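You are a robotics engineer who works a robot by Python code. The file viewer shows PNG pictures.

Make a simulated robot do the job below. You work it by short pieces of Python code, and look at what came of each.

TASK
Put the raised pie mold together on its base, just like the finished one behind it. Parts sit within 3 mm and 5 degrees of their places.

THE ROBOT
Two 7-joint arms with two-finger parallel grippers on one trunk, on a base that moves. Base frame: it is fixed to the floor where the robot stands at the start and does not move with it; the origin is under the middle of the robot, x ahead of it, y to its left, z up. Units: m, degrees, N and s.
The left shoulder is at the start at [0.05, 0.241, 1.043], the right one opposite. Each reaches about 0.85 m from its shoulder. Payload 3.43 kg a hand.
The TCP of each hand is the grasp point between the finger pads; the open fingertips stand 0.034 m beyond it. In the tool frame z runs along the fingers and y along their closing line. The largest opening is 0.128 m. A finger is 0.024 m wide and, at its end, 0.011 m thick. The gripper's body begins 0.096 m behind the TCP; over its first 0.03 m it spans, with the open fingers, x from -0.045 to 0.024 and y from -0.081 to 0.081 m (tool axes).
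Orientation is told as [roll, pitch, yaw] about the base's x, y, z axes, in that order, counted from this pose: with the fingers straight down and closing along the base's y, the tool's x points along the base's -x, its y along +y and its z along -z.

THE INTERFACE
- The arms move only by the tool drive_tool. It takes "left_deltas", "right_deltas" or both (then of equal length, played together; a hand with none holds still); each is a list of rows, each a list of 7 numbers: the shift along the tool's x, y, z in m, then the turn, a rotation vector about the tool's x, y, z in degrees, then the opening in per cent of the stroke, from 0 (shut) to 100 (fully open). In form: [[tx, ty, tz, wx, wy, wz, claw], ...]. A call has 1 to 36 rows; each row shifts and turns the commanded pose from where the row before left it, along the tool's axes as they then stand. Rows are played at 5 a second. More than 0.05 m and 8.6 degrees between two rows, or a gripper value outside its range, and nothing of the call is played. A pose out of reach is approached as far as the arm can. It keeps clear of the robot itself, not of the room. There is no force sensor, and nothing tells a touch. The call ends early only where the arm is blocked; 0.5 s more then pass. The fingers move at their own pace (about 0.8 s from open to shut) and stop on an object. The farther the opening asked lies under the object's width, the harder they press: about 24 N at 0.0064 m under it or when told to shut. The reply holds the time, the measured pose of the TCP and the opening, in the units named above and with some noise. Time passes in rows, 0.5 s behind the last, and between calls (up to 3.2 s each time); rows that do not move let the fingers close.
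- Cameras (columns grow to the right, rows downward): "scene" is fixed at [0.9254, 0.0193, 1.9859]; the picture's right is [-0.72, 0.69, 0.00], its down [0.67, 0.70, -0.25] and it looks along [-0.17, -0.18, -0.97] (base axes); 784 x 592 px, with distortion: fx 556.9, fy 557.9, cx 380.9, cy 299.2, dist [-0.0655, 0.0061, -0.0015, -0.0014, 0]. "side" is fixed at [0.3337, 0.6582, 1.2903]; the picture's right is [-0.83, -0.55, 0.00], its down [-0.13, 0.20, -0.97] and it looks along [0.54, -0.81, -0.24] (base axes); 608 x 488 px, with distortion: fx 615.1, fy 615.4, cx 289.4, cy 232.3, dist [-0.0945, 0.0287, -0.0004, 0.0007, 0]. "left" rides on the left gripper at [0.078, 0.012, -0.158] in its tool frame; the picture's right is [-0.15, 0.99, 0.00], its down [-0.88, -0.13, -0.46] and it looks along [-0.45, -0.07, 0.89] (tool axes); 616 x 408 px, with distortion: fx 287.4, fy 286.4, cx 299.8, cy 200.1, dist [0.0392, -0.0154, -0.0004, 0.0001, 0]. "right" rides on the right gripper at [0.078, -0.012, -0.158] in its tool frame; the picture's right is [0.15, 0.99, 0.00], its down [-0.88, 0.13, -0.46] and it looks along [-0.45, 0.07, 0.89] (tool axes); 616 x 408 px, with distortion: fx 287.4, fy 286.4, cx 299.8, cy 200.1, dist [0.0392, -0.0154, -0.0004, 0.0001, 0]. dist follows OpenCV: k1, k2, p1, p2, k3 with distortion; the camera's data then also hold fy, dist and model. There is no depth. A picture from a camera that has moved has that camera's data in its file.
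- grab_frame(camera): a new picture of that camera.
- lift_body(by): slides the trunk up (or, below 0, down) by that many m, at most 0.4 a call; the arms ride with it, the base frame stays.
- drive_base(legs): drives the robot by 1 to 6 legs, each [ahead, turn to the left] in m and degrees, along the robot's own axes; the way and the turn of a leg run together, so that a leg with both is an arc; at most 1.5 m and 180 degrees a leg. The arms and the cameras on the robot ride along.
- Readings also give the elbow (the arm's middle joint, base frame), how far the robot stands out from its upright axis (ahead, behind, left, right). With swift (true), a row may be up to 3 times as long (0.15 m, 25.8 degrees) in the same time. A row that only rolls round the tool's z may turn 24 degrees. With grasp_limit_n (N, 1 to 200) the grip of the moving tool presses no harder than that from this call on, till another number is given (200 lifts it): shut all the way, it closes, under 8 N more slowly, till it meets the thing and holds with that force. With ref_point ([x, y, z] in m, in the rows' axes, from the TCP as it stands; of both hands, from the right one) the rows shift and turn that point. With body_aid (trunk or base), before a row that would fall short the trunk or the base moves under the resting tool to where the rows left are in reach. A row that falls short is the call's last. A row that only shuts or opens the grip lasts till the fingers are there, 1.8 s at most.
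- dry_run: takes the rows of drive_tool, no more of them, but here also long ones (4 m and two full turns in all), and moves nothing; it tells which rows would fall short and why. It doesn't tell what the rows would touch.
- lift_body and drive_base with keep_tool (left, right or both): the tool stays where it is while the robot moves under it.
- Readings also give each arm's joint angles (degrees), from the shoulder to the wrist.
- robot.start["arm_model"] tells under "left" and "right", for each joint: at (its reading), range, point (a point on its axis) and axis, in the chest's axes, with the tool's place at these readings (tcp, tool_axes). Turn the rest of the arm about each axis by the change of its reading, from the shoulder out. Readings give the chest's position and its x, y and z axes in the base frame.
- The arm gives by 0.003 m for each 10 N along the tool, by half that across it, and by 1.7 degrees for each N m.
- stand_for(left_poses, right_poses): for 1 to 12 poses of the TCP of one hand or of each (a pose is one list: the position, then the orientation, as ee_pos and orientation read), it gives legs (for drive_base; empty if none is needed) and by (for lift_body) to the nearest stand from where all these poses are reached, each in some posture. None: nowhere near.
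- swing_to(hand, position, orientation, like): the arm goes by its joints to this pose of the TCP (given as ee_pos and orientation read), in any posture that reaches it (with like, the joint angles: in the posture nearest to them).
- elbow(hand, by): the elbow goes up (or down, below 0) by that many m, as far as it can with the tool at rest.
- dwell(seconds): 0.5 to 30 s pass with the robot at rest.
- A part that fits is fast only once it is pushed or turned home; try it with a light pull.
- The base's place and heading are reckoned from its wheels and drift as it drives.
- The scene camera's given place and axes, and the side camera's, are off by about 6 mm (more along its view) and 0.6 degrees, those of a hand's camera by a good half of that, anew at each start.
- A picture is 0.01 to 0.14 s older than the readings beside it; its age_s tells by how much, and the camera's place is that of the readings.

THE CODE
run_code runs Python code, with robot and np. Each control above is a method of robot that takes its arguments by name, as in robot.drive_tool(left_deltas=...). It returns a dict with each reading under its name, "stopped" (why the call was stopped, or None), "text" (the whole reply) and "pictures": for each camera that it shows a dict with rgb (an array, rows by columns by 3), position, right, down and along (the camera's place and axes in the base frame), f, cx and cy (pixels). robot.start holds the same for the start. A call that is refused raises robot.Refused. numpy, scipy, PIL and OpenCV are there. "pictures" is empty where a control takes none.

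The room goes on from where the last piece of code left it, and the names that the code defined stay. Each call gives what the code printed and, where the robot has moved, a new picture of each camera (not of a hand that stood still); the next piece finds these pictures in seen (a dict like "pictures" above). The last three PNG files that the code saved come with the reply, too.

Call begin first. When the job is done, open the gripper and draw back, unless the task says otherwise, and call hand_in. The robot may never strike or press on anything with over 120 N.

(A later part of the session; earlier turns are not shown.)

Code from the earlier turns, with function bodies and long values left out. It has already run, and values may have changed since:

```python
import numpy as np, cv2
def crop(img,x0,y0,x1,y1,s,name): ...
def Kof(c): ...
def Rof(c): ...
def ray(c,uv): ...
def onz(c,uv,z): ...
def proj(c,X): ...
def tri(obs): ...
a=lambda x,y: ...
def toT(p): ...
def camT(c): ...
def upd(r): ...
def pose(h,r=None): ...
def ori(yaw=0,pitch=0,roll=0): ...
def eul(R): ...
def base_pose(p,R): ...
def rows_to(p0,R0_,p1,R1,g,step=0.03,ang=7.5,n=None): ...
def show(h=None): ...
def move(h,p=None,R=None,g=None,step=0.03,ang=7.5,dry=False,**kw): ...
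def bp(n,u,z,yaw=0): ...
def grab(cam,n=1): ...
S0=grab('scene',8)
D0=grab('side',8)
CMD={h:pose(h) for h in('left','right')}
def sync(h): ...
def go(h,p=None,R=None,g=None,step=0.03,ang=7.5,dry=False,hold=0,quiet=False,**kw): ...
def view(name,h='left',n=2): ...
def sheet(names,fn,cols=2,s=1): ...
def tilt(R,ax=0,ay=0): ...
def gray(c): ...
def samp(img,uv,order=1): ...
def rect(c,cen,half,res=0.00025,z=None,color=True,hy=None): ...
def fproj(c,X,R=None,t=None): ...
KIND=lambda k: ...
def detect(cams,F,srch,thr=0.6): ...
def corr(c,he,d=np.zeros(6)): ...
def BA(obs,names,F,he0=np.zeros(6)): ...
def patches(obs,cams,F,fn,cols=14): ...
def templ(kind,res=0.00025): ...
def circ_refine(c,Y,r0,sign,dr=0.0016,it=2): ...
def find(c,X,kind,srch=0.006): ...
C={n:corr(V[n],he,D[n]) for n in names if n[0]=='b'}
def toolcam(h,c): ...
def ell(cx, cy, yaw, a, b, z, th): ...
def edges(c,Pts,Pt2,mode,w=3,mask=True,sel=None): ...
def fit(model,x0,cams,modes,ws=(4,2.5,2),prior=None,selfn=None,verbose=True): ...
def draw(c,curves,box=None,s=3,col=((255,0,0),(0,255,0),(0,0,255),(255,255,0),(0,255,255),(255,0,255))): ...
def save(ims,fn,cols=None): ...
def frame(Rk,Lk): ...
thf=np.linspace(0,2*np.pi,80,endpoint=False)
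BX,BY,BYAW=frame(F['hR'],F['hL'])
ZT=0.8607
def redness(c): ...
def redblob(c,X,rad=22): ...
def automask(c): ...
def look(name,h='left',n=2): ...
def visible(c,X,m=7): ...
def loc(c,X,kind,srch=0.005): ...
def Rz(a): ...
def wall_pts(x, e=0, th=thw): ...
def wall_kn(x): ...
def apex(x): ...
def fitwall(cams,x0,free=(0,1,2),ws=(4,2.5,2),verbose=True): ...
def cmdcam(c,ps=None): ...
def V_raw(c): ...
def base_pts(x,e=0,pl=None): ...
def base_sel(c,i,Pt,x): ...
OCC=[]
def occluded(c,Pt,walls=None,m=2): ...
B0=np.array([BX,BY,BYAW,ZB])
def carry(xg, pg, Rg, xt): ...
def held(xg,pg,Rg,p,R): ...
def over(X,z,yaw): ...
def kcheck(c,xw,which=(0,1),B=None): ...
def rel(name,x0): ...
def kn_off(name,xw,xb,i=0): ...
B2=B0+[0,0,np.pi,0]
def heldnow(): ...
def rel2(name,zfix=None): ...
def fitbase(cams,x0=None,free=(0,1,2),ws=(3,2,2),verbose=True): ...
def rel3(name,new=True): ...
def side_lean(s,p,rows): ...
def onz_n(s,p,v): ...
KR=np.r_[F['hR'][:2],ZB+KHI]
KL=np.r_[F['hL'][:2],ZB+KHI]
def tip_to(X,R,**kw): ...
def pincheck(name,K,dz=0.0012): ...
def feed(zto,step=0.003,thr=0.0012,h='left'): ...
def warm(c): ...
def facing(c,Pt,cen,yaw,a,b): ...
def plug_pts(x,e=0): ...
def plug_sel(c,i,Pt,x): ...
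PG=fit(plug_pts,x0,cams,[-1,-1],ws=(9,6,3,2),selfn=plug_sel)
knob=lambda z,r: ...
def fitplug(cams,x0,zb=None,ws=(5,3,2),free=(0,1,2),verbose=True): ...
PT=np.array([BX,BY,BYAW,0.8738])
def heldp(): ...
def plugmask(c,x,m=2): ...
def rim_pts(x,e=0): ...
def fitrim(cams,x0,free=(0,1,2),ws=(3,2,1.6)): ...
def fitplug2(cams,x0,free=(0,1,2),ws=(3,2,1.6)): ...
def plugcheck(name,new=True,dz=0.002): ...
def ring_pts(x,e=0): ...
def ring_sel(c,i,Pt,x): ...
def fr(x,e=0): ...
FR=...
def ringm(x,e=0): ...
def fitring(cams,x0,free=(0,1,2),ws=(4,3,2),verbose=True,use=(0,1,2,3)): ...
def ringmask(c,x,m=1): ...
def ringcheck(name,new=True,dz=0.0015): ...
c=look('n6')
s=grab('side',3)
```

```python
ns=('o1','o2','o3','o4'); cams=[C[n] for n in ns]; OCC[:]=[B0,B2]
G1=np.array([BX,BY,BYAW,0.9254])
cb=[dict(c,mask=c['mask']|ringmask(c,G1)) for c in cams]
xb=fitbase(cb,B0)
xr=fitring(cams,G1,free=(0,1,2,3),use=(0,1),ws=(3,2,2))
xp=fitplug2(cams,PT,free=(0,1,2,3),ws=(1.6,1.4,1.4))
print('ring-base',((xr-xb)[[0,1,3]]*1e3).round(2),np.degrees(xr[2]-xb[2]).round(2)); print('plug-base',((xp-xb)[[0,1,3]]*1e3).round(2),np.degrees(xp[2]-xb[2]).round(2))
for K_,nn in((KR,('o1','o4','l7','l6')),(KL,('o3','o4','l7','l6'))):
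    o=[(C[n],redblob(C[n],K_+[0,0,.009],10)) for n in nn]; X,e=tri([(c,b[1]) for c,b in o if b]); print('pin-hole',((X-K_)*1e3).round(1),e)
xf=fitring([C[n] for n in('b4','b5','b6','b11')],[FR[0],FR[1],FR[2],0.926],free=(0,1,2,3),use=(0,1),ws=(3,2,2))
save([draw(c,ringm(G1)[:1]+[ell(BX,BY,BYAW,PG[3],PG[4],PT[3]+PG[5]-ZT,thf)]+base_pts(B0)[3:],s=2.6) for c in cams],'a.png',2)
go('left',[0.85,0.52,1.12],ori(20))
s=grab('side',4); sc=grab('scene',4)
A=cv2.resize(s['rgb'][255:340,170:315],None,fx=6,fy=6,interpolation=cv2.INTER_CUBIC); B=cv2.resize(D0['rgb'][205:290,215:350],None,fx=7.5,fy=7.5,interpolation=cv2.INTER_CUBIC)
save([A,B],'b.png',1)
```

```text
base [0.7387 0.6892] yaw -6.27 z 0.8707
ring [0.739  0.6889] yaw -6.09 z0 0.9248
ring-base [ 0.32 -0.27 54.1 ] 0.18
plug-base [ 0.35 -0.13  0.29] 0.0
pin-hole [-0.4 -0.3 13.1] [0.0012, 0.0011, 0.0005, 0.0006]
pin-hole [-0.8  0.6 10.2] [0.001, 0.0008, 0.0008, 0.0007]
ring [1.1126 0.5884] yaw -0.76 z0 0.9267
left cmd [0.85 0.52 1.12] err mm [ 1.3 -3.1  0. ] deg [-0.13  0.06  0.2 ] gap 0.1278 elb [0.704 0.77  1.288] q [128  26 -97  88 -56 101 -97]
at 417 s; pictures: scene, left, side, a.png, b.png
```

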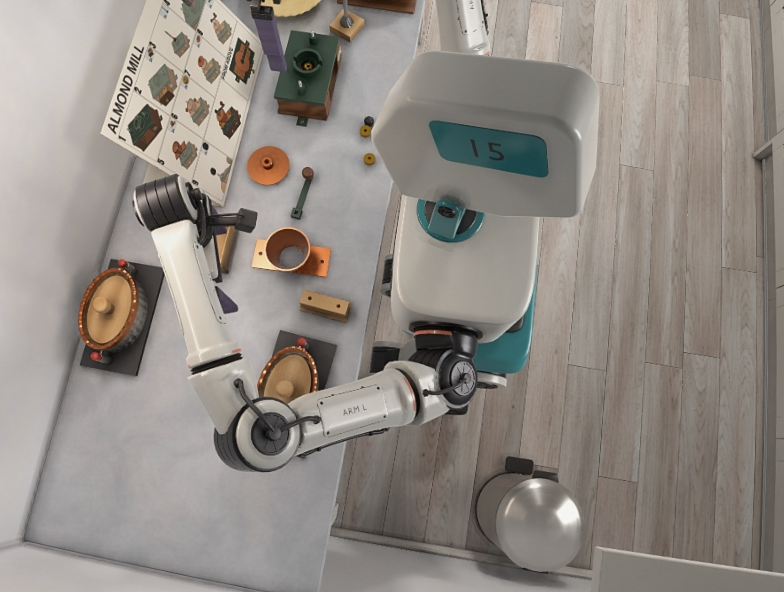

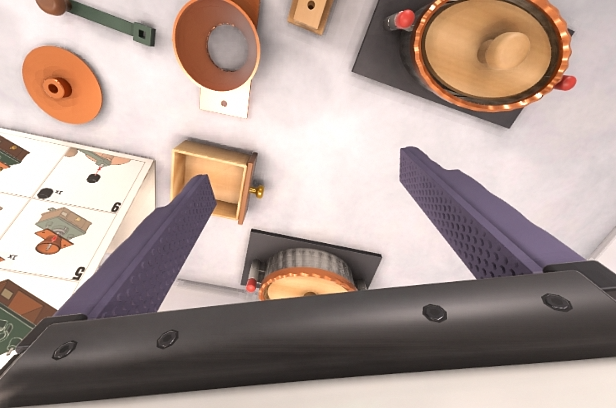

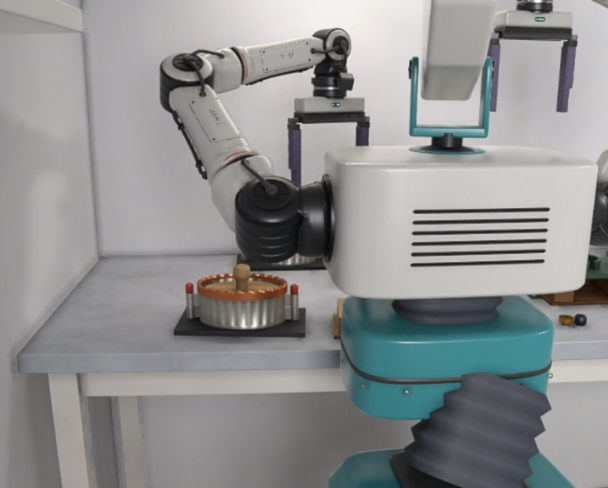

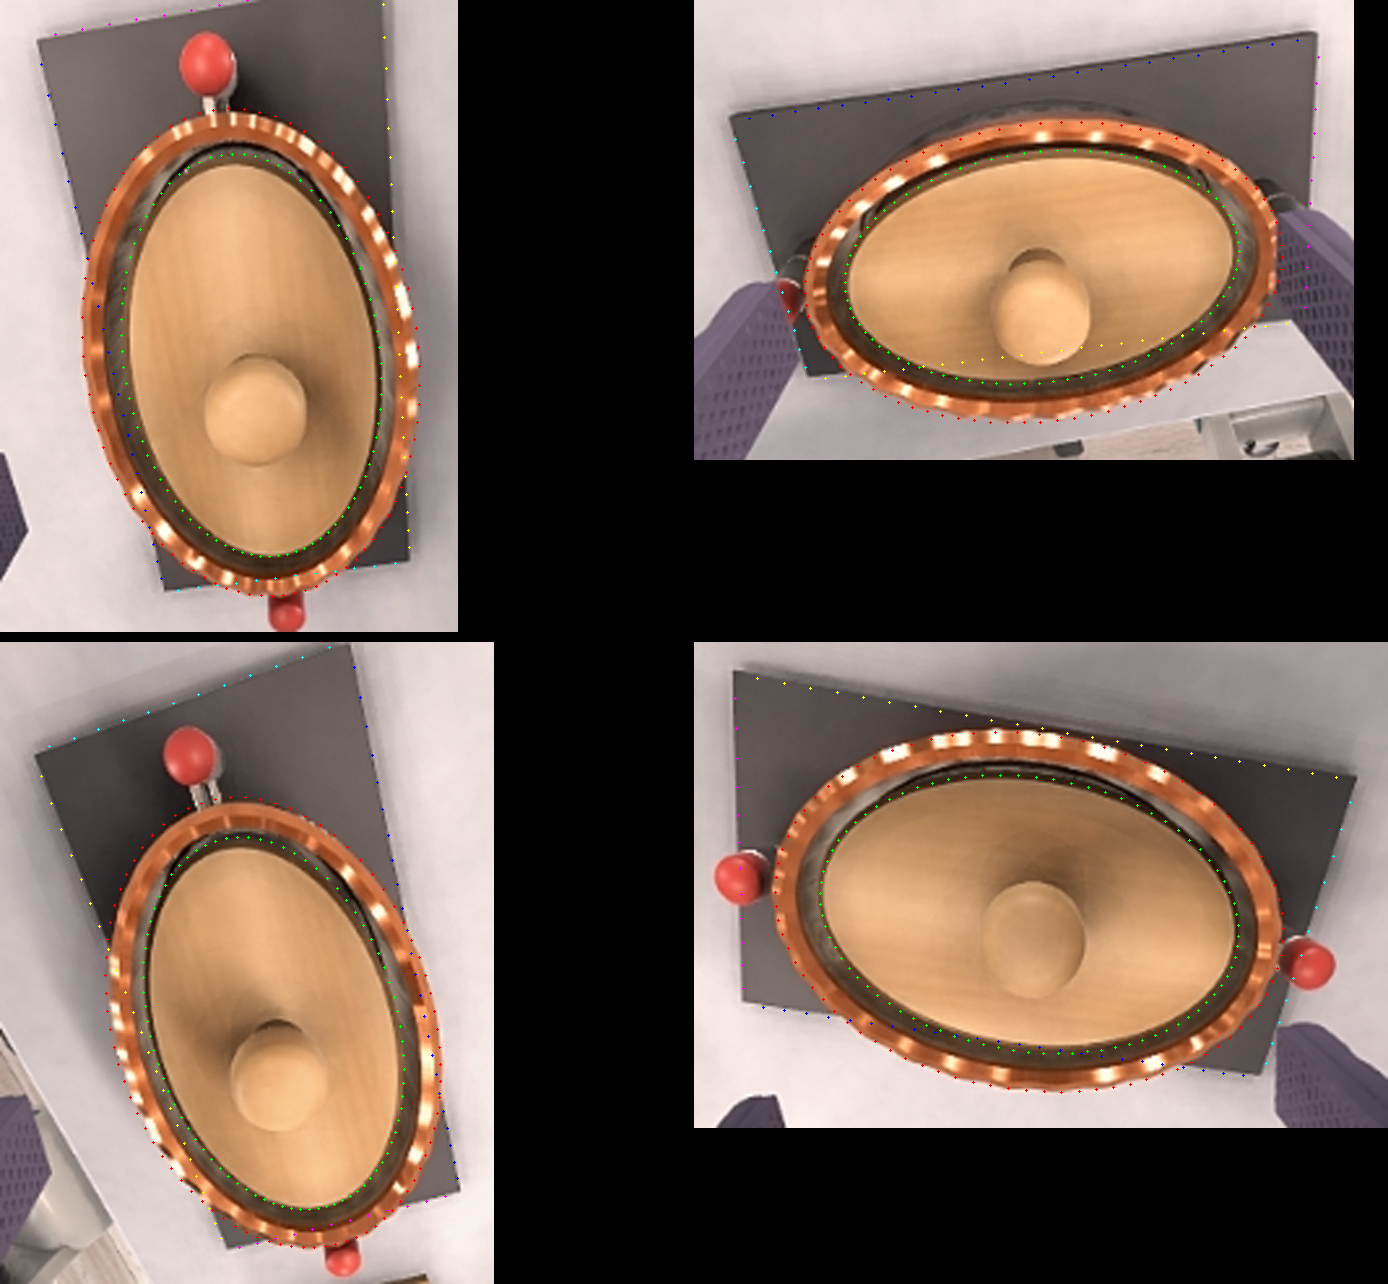

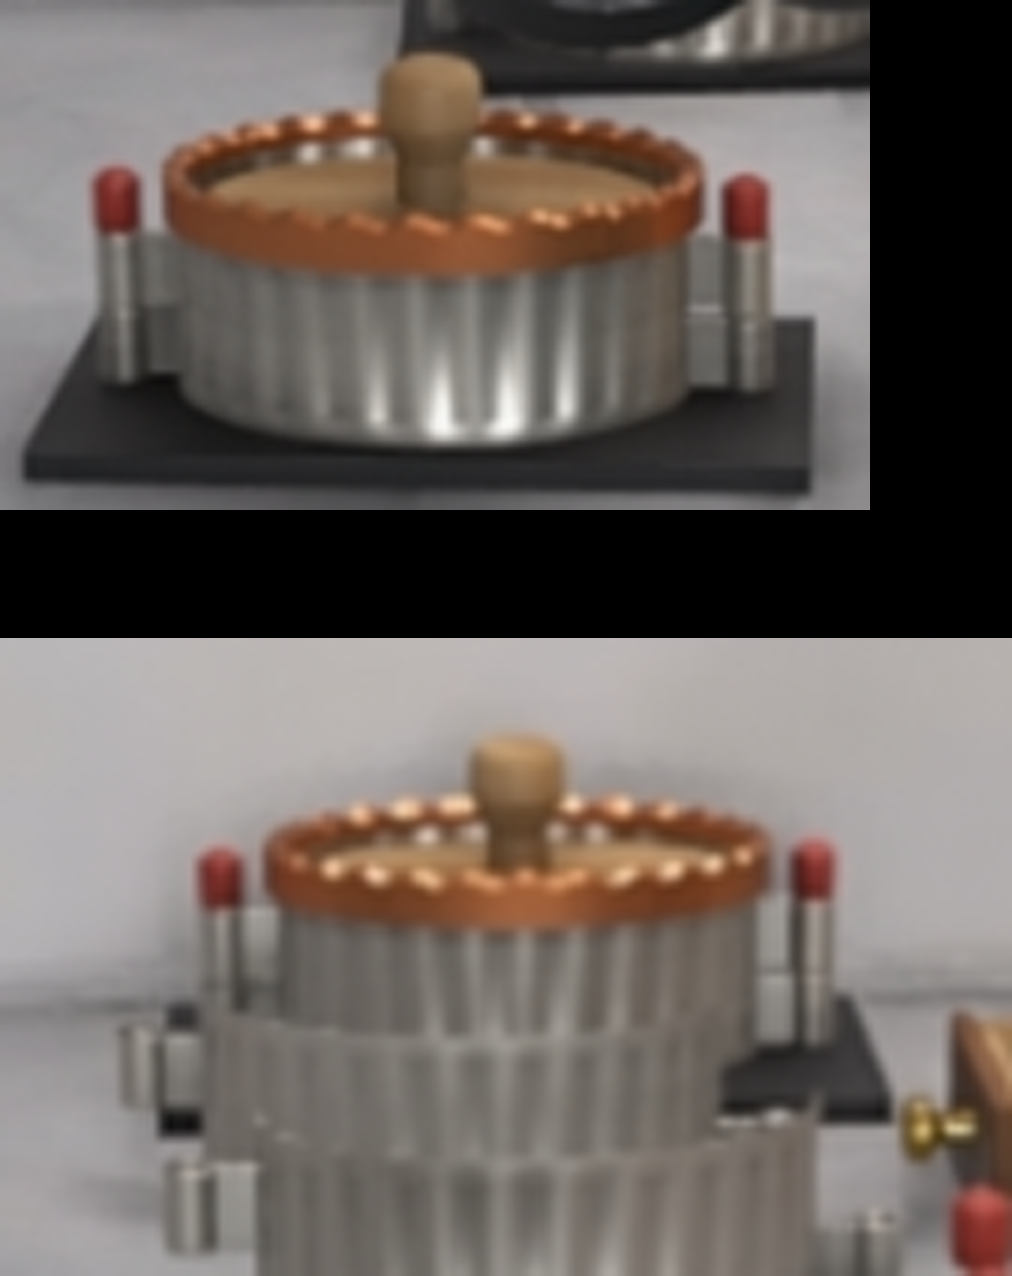

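```python
go('left',[0.86,0.80,1.12],ori(60),step=0.02)
upd(robot.dwell(seconds=3))
sc=grab('scene',4); s2=grab('side',4)
print('side change on mold',np.abs(s2['rgb'][262:338,172:310].astype(int)-s['rgb'][262:338,172:310]).mean())
save([cv2.resize(k['rgb'][0:480,60:400],None,fx=2,fy=2,interpolation=cv2.INTER_CUBIC) for k in(S0,sc)],'a.png'); show()
```

```text
left cmd [0.86 0.8  1.12] err mm [ 0.8  0.2 -3.1] deg [-0.37 -0.25  0.1 ] gap 0.1278 elb [0.604 0.904 1.236] q [ 136   58 -110   84  -68  111  -94]
side change on mold 4.384693618103229
left p [0.8607 0.7999 1.1171] rpy [-0.3  0.1 60. ] gap 0.1278 elbow [0.604 0.904 1.236] q [135.6, 58.1, -110.1, 84.4, -68.2, 111.2, -94.5]
right p [0.7919 0.1578 1.2735] rpy [ 0.1 -0.1  0.7] gap 0.1279 elbow [0.573 0.011 1.368] q [-16.9, 146.6, 53.8, 76.9, 142.8, -115.2, 36.0]
t 423.2 chest [0.4275 0.4075 1.113 ] hd 0.8 out [0.514, 0.28, 0.559, 0.473] trunk [-0.286, 0.115]
at 423 s; pictures: scene, left, side, a.png
```

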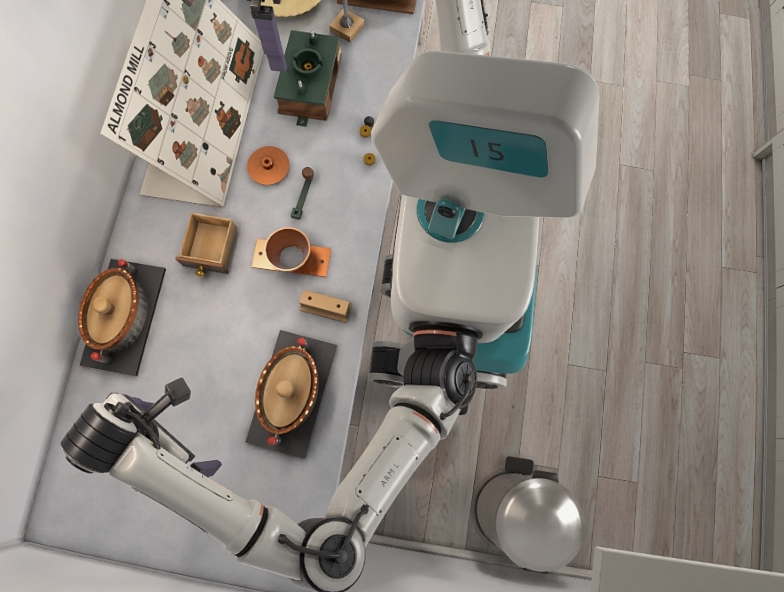

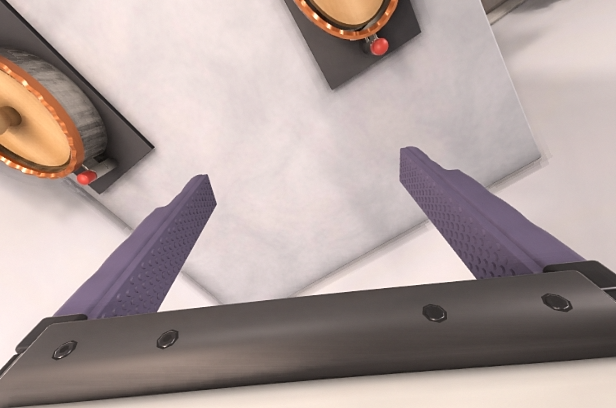

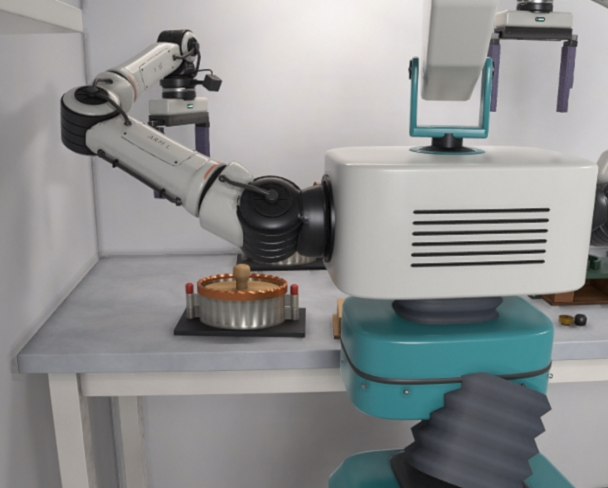

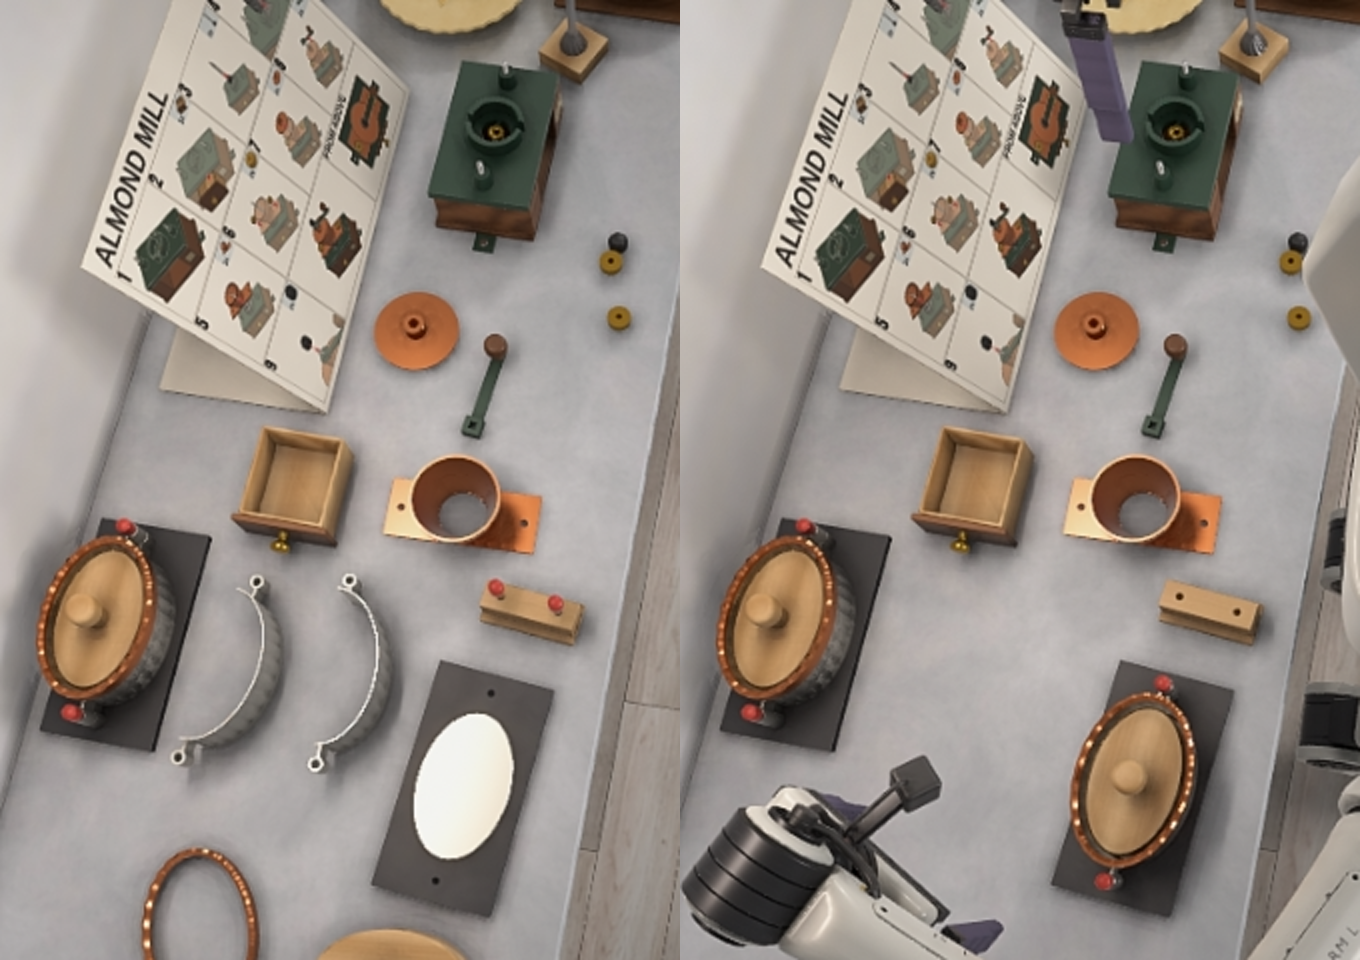

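Request:
hand_in()

```text
Handed in.
```

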